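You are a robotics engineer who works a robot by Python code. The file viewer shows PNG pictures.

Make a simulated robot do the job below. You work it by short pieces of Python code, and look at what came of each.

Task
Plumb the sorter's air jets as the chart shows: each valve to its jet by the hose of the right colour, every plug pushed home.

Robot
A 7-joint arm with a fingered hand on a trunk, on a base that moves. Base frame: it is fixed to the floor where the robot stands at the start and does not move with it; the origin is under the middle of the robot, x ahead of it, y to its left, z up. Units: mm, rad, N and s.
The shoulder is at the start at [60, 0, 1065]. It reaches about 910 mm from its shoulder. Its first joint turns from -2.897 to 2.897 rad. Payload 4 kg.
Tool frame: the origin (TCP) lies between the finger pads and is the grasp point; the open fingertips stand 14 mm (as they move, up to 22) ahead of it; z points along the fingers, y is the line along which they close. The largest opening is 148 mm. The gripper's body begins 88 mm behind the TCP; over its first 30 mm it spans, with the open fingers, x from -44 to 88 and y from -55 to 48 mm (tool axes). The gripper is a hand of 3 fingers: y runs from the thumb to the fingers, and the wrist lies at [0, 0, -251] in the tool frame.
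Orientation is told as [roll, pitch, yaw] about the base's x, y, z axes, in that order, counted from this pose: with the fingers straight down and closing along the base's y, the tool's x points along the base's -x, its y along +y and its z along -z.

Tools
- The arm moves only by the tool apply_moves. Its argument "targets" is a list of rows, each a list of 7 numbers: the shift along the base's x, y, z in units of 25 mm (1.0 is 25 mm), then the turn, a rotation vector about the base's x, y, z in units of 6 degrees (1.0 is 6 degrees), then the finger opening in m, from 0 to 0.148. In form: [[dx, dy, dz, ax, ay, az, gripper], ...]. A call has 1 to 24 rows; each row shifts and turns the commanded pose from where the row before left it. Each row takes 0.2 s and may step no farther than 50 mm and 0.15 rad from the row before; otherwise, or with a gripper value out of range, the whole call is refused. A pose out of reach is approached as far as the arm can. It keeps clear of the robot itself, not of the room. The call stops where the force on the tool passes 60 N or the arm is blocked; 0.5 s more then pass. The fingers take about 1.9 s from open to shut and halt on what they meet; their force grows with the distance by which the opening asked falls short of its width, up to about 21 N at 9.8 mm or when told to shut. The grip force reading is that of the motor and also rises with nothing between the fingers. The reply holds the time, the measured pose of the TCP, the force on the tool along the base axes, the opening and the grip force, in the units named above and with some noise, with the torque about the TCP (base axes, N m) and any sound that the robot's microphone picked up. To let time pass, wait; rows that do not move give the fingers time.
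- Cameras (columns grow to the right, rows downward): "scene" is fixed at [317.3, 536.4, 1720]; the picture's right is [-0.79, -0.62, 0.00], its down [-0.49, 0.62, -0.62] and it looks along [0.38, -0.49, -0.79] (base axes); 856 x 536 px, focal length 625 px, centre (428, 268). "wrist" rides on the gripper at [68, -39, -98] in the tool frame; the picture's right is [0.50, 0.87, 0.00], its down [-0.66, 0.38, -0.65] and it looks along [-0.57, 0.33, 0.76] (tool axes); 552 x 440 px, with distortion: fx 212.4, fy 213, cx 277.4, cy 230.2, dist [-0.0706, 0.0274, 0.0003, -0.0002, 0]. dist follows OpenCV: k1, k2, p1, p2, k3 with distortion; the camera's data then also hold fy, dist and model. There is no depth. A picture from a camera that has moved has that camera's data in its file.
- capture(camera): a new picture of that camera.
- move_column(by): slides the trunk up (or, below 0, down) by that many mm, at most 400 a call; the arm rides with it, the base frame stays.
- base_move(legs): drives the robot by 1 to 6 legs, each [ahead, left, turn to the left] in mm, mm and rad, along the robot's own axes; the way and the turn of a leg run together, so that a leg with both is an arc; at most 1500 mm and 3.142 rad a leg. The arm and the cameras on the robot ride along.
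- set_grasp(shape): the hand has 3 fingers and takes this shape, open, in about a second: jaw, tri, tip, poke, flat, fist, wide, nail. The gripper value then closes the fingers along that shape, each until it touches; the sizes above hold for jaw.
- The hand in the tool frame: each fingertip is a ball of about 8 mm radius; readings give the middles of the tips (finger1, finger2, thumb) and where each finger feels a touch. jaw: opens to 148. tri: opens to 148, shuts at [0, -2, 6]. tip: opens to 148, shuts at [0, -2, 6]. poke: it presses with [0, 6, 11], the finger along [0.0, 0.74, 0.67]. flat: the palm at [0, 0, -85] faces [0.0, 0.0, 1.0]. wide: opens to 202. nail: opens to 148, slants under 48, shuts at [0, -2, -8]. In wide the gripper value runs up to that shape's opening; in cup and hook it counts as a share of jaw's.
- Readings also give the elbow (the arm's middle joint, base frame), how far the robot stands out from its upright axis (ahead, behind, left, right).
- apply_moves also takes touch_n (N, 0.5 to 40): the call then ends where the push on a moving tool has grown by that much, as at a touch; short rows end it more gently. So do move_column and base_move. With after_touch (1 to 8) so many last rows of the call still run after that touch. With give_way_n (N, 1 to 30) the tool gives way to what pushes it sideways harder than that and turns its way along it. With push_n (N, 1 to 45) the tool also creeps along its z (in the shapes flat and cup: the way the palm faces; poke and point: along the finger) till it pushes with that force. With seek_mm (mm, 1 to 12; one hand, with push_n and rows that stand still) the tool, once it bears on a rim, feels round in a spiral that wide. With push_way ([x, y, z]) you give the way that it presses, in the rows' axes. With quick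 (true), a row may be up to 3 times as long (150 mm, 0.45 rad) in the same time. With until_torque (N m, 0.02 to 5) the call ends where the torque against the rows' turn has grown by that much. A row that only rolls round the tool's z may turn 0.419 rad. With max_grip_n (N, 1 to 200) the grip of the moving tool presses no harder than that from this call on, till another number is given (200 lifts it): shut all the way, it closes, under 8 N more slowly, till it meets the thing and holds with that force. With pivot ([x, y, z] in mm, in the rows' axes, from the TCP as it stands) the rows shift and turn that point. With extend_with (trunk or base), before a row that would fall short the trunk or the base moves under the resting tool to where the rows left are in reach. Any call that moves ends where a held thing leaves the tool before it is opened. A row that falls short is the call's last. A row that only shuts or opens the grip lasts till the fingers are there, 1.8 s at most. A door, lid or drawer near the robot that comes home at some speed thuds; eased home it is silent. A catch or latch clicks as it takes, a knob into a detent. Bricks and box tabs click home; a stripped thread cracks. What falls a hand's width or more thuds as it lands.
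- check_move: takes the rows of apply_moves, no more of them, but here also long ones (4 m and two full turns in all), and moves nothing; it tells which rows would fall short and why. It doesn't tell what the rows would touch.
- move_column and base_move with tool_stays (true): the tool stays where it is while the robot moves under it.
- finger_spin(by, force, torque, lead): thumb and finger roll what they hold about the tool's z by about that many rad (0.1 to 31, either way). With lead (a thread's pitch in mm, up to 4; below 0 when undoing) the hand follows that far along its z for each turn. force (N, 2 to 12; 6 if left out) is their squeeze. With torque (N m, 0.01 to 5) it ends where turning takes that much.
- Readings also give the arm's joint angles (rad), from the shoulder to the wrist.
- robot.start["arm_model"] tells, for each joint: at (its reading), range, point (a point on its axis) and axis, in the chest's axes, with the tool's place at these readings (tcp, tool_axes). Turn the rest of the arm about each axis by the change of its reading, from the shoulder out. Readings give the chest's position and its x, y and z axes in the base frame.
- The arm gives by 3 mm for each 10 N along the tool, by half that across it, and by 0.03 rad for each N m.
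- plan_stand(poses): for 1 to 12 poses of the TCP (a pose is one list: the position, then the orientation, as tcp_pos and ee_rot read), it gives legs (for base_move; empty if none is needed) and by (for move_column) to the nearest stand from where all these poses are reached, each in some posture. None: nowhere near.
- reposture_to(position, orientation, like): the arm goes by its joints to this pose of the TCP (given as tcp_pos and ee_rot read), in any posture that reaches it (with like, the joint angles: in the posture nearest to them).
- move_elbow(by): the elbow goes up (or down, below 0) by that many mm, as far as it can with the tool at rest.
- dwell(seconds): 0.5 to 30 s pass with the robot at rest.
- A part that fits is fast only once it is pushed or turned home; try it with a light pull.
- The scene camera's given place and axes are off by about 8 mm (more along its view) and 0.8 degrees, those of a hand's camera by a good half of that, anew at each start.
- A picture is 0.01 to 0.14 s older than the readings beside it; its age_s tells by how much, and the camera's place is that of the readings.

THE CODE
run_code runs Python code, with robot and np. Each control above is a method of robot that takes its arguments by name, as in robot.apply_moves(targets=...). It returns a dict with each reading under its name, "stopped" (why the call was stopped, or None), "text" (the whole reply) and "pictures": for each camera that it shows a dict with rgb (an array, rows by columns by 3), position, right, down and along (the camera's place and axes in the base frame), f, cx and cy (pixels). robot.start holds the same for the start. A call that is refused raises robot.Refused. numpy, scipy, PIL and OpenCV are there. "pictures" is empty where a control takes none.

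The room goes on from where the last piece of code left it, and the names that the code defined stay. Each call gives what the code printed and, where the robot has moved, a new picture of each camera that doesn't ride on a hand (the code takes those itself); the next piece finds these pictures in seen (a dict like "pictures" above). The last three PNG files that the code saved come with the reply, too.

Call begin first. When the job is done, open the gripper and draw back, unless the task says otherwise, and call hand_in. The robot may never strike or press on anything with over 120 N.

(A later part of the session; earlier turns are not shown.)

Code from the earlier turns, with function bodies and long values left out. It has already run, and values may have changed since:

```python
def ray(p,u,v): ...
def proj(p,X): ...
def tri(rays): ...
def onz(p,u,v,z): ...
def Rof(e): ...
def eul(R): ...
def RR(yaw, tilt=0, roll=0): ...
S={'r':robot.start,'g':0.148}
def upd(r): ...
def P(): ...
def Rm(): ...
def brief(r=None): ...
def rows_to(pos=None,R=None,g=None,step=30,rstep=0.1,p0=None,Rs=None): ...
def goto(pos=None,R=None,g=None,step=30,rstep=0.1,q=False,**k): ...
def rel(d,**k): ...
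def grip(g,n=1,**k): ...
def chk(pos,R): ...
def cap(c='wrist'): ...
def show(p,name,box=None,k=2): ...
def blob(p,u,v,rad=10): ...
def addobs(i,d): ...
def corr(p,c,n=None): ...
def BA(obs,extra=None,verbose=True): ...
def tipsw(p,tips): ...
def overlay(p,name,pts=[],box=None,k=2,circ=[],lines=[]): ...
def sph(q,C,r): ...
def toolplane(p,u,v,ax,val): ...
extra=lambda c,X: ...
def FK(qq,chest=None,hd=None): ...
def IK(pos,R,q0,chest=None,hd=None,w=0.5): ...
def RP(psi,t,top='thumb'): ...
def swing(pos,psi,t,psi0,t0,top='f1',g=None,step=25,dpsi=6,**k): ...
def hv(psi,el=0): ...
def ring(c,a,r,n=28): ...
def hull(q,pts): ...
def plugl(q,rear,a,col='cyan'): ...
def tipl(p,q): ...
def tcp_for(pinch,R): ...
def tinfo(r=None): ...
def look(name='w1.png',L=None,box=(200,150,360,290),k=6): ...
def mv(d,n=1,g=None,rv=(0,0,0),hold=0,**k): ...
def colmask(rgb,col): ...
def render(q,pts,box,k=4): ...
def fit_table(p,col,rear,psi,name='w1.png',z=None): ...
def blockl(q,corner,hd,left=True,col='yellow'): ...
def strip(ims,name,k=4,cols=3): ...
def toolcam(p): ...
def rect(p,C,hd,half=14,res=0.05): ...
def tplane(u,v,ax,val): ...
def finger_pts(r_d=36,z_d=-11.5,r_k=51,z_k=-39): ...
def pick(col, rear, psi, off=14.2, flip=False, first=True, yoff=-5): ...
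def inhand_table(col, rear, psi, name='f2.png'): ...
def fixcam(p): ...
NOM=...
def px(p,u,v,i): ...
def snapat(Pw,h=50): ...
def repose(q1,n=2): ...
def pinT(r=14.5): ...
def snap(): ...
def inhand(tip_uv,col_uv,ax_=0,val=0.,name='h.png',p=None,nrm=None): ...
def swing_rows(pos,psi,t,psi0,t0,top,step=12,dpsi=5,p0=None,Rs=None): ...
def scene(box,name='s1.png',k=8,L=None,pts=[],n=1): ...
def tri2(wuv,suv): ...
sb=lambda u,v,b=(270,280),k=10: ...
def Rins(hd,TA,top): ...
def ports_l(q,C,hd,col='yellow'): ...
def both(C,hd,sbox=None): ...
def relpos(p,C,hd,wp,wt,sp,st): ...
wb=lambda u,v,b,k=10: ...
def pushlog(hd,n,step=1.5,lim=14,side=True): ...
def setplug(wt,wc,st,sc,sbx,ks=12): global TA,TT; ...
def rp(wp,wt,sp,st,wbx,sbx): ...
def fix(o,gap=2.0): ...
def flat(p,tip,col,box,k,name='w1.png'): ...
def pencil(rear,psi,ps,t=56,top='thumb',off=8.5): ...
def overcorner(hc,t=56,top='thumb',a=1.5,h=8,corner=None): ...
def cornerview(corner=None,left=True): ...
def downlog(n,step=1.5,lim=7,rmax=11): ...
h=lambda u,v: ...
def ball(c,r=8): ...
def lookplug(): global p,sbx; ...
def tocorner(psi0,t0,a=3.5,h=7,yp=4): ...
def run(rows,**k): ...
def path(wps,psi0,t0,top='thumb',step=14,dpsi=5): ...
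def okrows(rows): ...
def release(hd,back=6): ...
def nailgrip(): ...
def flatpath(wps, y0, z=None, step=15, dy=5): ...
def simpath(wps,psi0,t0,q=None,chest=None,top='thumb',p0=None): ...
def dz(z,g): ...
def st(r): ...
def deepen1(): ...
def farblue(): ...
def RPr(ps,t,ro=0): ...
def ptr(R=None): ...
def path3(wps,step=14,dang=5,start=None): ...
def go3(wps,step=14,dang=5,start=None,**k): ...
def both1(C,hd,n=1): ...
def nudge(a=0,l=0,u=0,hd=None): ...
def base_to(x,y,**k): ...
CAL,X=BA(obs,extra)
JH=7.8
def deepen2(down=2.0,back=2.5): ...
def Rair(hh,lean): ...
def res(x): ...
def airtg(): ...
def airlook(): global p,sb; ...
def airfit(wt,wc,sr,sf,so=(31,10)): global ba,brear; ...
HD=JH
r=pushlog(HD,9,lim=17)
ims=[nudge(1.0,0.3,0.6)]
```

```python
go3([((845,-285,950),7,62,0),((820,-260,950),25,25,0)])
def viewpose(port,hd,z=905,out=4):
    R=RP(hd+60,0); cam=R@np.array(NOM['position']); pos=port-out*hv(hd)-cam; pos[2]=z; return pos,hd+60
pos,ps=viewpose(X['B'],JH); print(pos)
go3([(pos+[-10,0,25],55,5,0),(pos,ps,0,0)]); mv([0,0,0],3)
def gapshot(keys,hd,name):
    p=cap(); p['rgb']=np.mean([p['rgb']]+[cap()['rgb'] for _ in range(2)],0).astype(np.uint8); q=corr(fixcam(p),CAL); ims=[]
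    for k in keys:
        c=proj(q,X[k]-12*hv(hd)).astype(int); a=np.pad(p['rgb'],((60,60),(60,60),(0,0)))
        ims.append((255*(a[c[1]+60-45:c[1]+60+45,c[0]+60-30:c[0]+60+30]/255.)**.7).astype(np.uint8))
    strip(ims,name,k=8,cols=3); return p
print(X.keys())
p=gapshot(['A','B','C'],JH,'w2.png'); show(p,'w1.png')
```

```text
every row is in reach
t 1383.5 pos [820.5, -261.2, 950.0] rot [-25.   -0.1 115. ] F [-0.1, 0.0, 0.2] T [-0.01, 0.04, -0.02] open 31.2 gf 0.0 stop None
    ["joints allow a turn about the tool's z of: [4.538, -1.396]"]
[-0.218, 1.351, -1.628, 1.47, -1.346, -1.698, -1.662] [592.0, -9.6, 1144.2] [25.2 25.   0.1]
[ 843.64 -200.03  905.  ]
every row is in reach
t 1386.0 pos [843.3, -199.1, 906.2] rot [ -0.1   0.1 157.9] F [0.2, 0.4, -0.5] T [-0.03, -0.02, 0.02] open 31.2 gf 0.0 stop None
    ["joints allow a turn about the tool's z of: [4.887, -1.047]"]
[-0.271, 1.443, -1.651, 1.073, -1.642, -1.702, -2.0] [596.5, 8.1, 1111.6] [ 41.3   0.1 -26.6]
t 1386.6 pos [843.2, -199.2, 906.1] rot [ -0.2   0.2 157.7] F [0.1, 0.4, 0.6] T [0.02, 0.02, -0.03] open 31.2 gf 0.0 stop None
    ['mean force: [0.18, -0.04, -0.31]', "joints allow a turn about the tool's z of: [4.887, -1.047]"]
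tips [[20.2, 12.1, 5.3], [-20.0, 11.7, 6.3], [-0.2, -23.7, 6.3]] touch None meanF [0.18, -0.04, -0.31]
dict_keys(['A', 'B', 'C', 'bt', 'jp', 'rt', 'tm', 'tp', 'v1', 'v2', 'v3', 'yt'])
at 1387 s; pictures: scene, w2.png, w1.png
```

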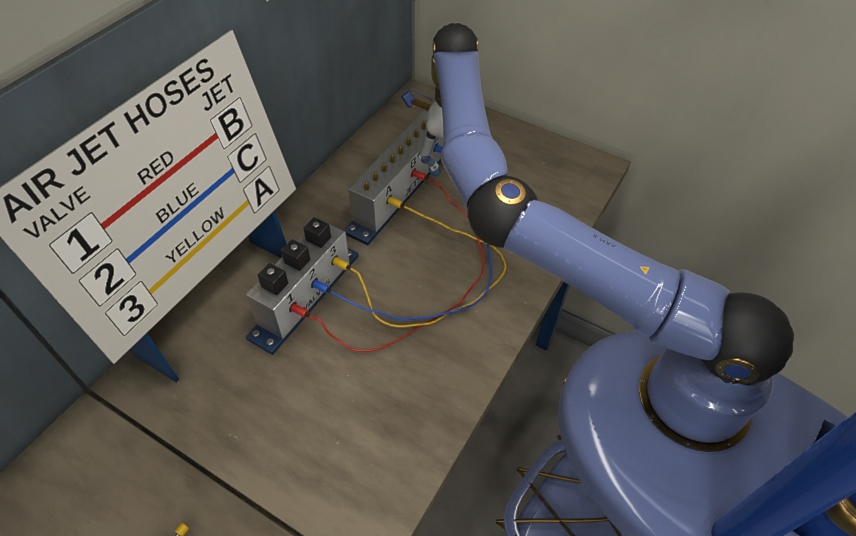

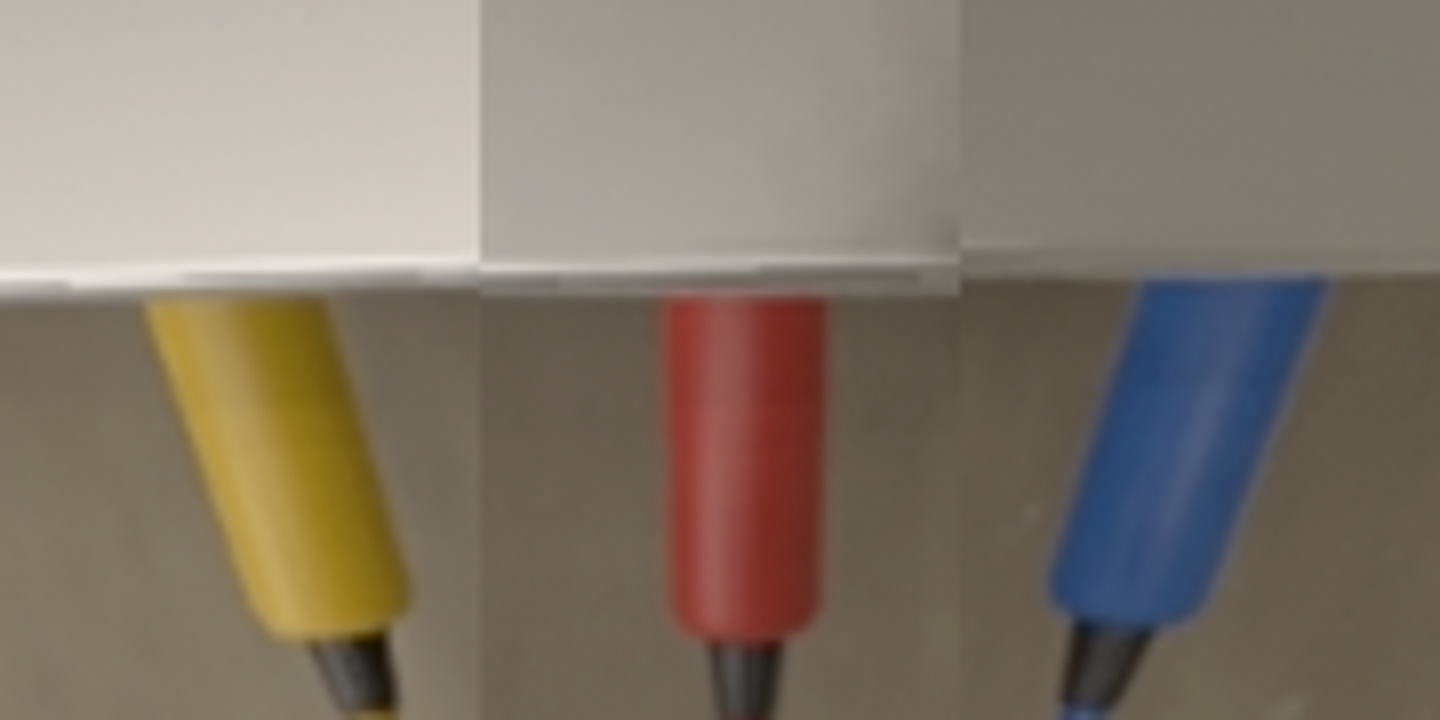

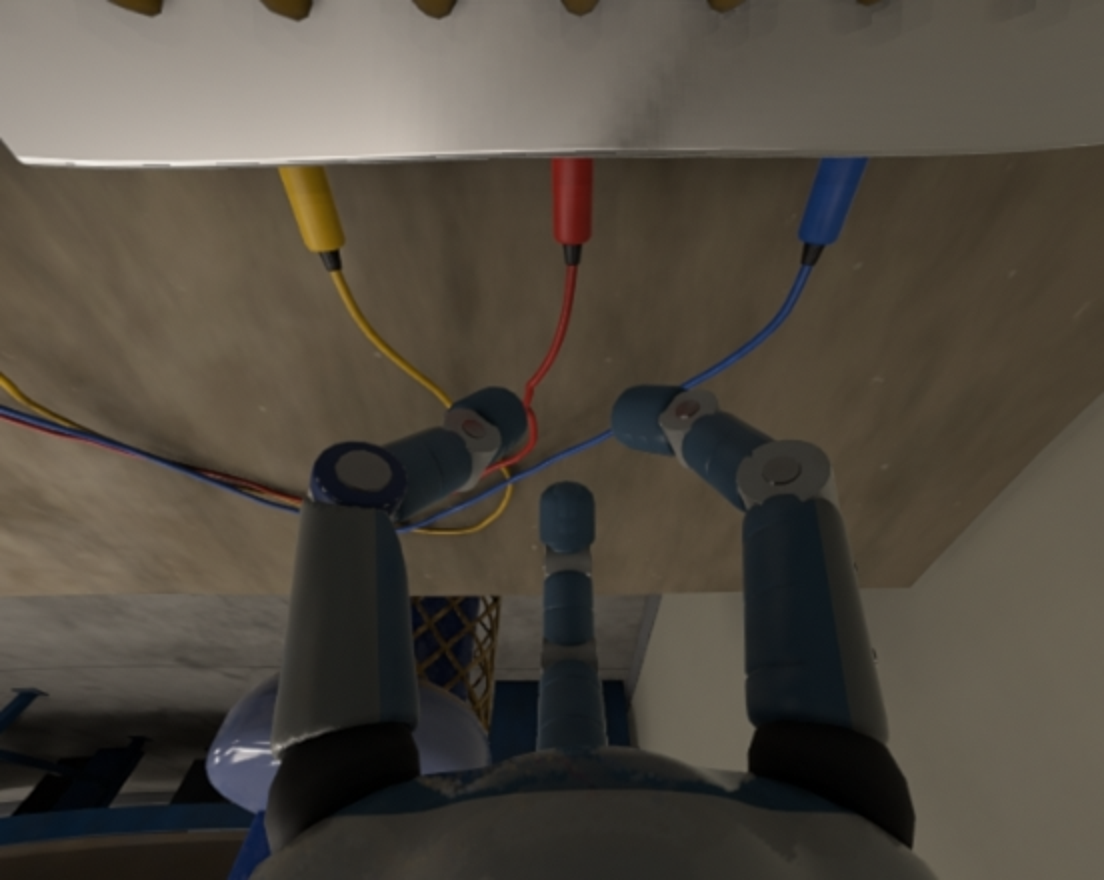

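```python
pos,ps=viewpose(X['B'],JH,out=20)
go3([(pos,ps,0,0)],start=(ps,0,0)); mv([0,0,0],3)
p=gapshot(['A','B','C'],JH,'w2.png')
pv,psv=viewpose(X['v2'],8.3,z=925,out=20); print(pv)
go3([(pos+[-15,0,50],ps,0,0),(pv+[-15,0,30],psv,0,0),(pv,psv,0,0)],start=(ps,0,0),step=20); mv([0,0,0],3)
p=gapshot(['v1','v2','v3'],8.3,'w3.png'); show(p,'w1.png')
```

```text
every row is in reach
t 1387.4 pos [826.8, -203.3, 903.6] rot [ -0.2   0.2 158.3] F [-0.4, -0.2, -0.2] T [-0.03, -0.03, -0.02] open 31.2 gf 0.0 stop None
    ["joints allow a turn about the tool's z of: [5.061, -0.873]"]
[-0.305, 1.443, -1.655, 1.171, -1.653, -1.695, -2.07] [594.5, 21.0, 1113.1] [ 23.3   0.2 -45. ]
t 1388.1 pos [826.9, -203.3, 903.8] rot [ -0.1   0.2 158.3] F [-0.1, 0.0, -1.3] T [-0.02, -0.02, -0.03] open 31.2 gf 0.1 stop None
    ['mean force: [0.07, -0.04, 0.27]', "joints allow a turn about the tool's z of: [5.061, -0.873]"]
tips [[20.2, 12.1, 5.3], [-20.0, 11.7, 6.3], [-0.2, -23.7, 6.3]] touch None meanF [0.07, -0.04, 0.27]
[780.96 122.84 925.  ]
every row is in reach
t 1392.9 pos [778.9, 123.0, 924.3] rot [  0.2  -0.3 158.1] F [0.7, -0.2, -0.5] T [0.01, -0.01, -0.02] open 31.2 gf 0.1 stop None
    ["joints allow a turn about the tool's z of: [4.538, -1.396]"]
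[-1.012, 1.374, -1.639, 1.395, -1.758, -1.676, -1.592] [470.0, 216.1, 1135.3] [-171.     0.3  121. ]
t 1393.6 pos [778.8, 123.1, 924.4] rot [  0.1  -0.2 158.1] F [0.1, 0.0, -0.2] T [0.02, -0.02, 0.0] open 31.2 gf 0.0 stop None
    ['mean force: [0.29, -0.1, -0.16]', "joints allow a turn about the tool's z of: [4.538, -1.396]"]
tips [[20.2, 12.1, 5.3], [-20.0, 11.7, 6.3], [-0.2, -23.7, 6.3]] touch None meanF [0.29, -0.1, -0.16]
at 1394 s; pictures: scene, w2.png, w3.png, w1.png
```

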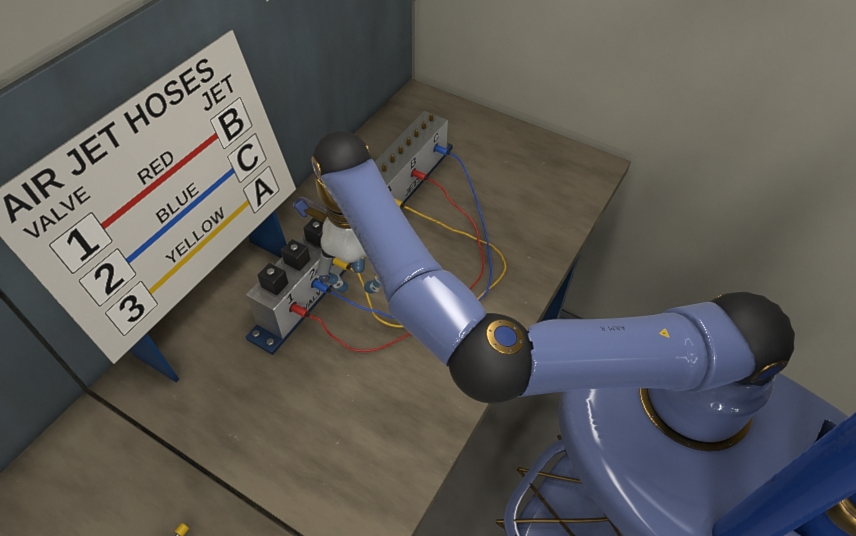

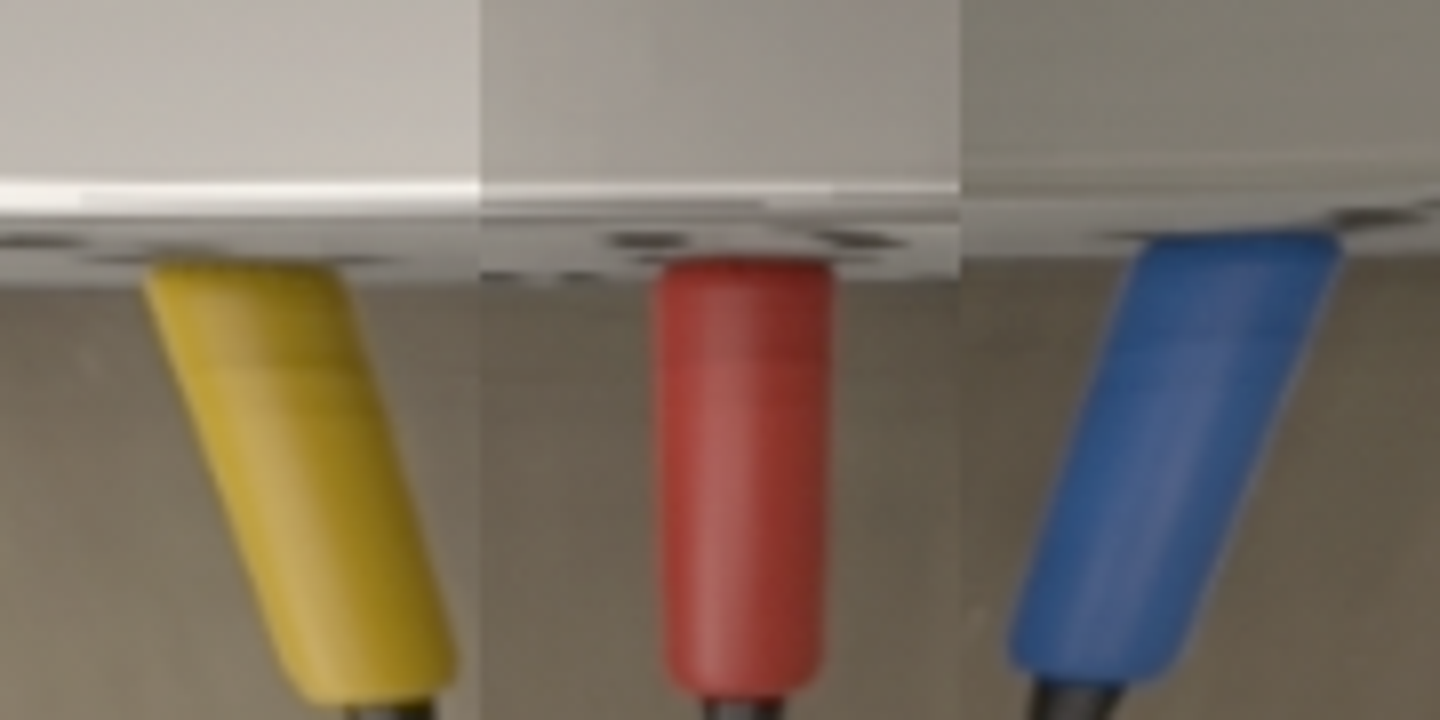

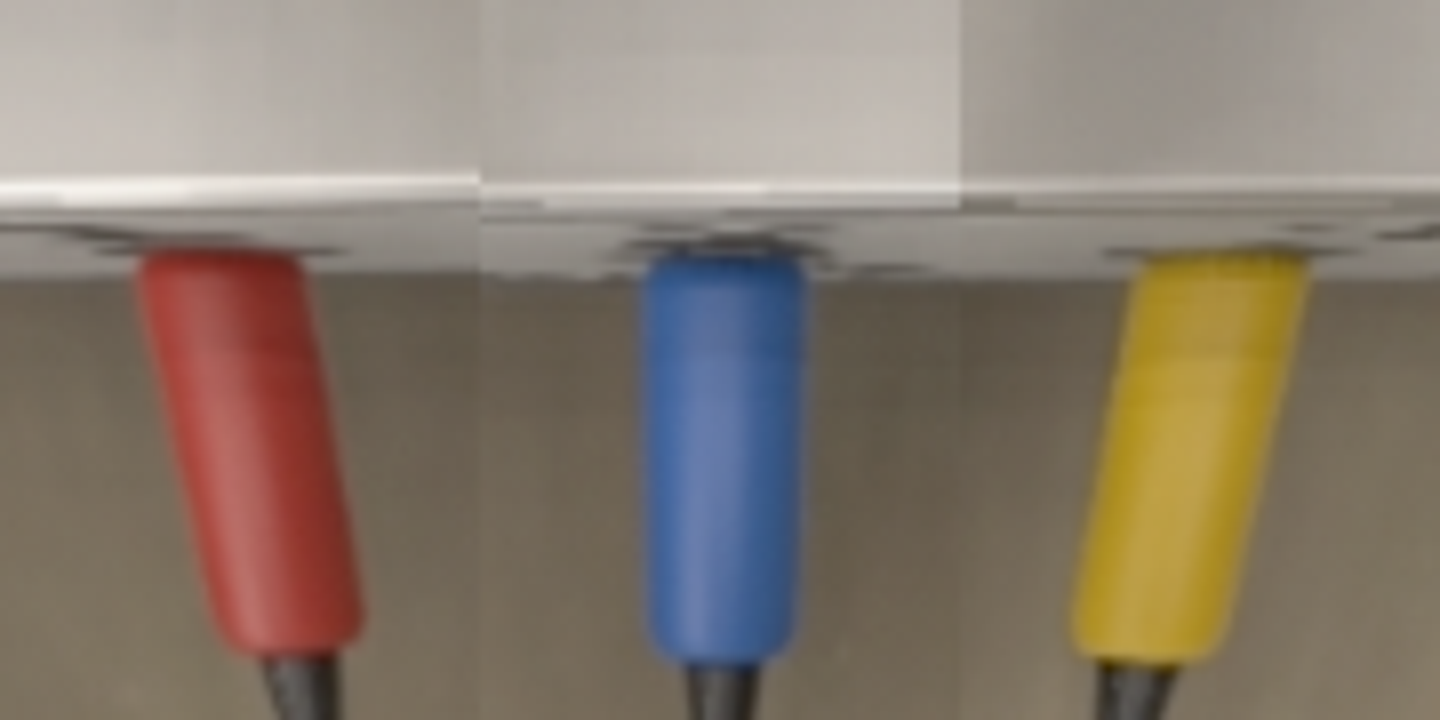

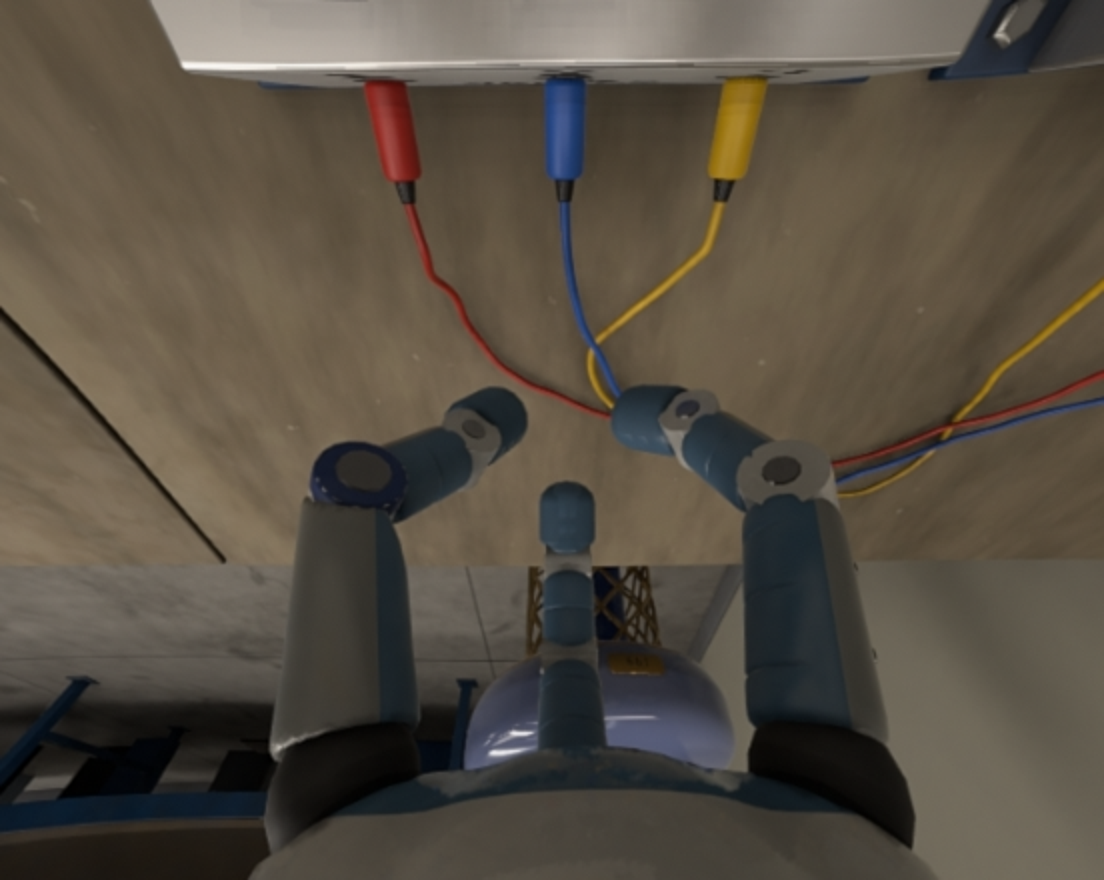

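```python
go3([((740,20,1020),psv,0,0),((730,-120,1030),psv,0,0)],start=(psv,0,0),step=25)
grip(0.148,2,max_grip_n=200)
base_to(0,-40)
r=upd(robot.dwell(seconds=3)); brief(r)
scene((0,20,560,400),k=2.6,n=2)
```

```text
every row is in reach
t 1396.5 pos [731.4, -120.0, 1030.0] rot [ -0.3  -0.2 158.3] F [-0.4, -0.1, -0.3] T [0.0, -0.01, -0.01] open 31.2 gf 0.1 stop None
    ["joints allow a turn about the tool's z of: [5.236, -1.396]"]
[-0.696, 1.054, -1.662, 1.566, -2.087, -1.656, -2.108] [512.4, 115.0, 1238.2] [99.3  0.3 31. ]
t 1398.4 pos [731.4, -119.7, 1029.9] rot [ -0.1  -0.1 158.3] F [0.0, 0.1, -0.6] T [-0.02, -0.01, 0.04] open 145.7 gf 0.1 stop None
    ['mean force: [-0.03, -0.04, 0.17]', "joints allow a turn about the tool's z of: [5.236, -1.396]"]
t 1400.3 pos [519.3, -115.9, 1029.9] rot [ -0.1  -0.2 158.3] F [-0.5, 0.6, 0.1] T [-0.03, 0.0, -0.01] open 145.7 gf 0.1 stop None
[-9.8, -43.2, 0.003] [-0.7, 1.054, -1.663, 1.569, -2.087, -1.655, -2.108]
t 1403.3 pos [519.8, -116.9, 1030.7] rot [ -0.1  -0.2 158.3] F [-0.4, 0.0, 0.1] T [-0.01, 0.01, 0.01] open 145.7 gf 0.0 stop None
    ['mean force: [-0.05, -0.04, -0.01]']
at 1403 s; pictures: scene, s1.png
```

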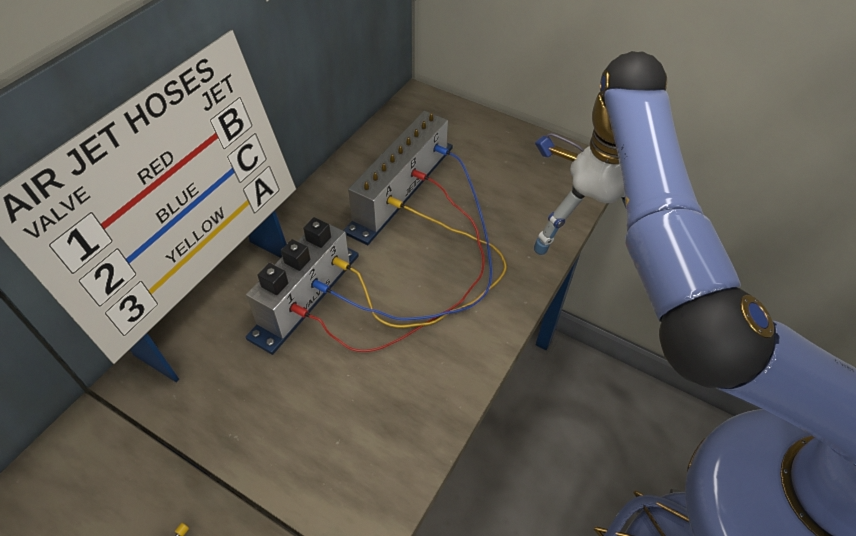

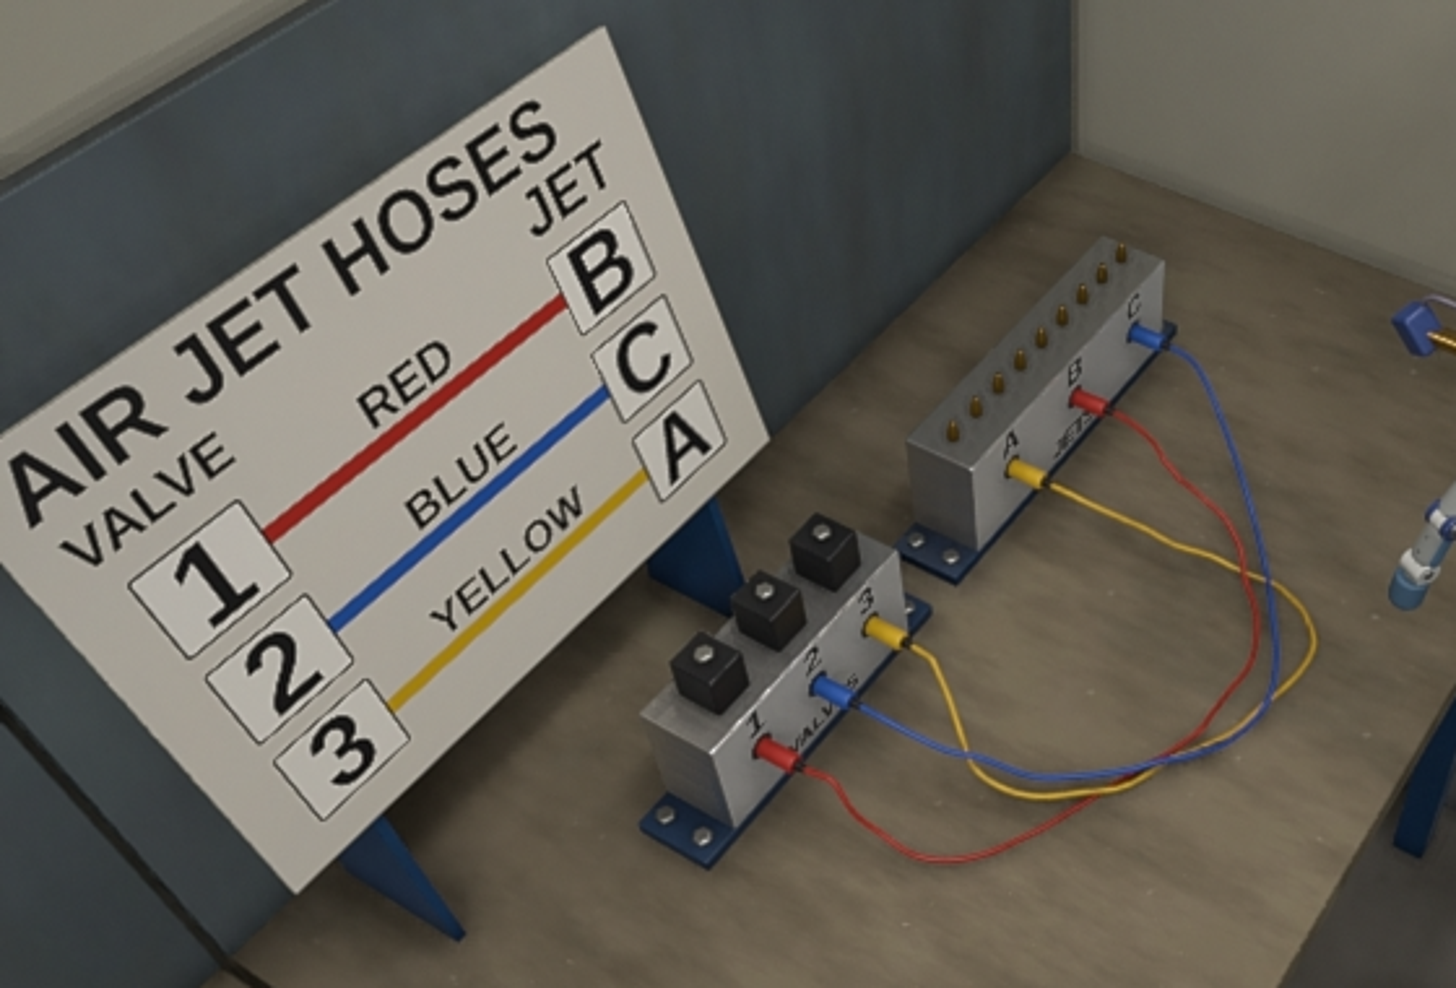

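Request:
hand_in()

```text
Handed in.
```

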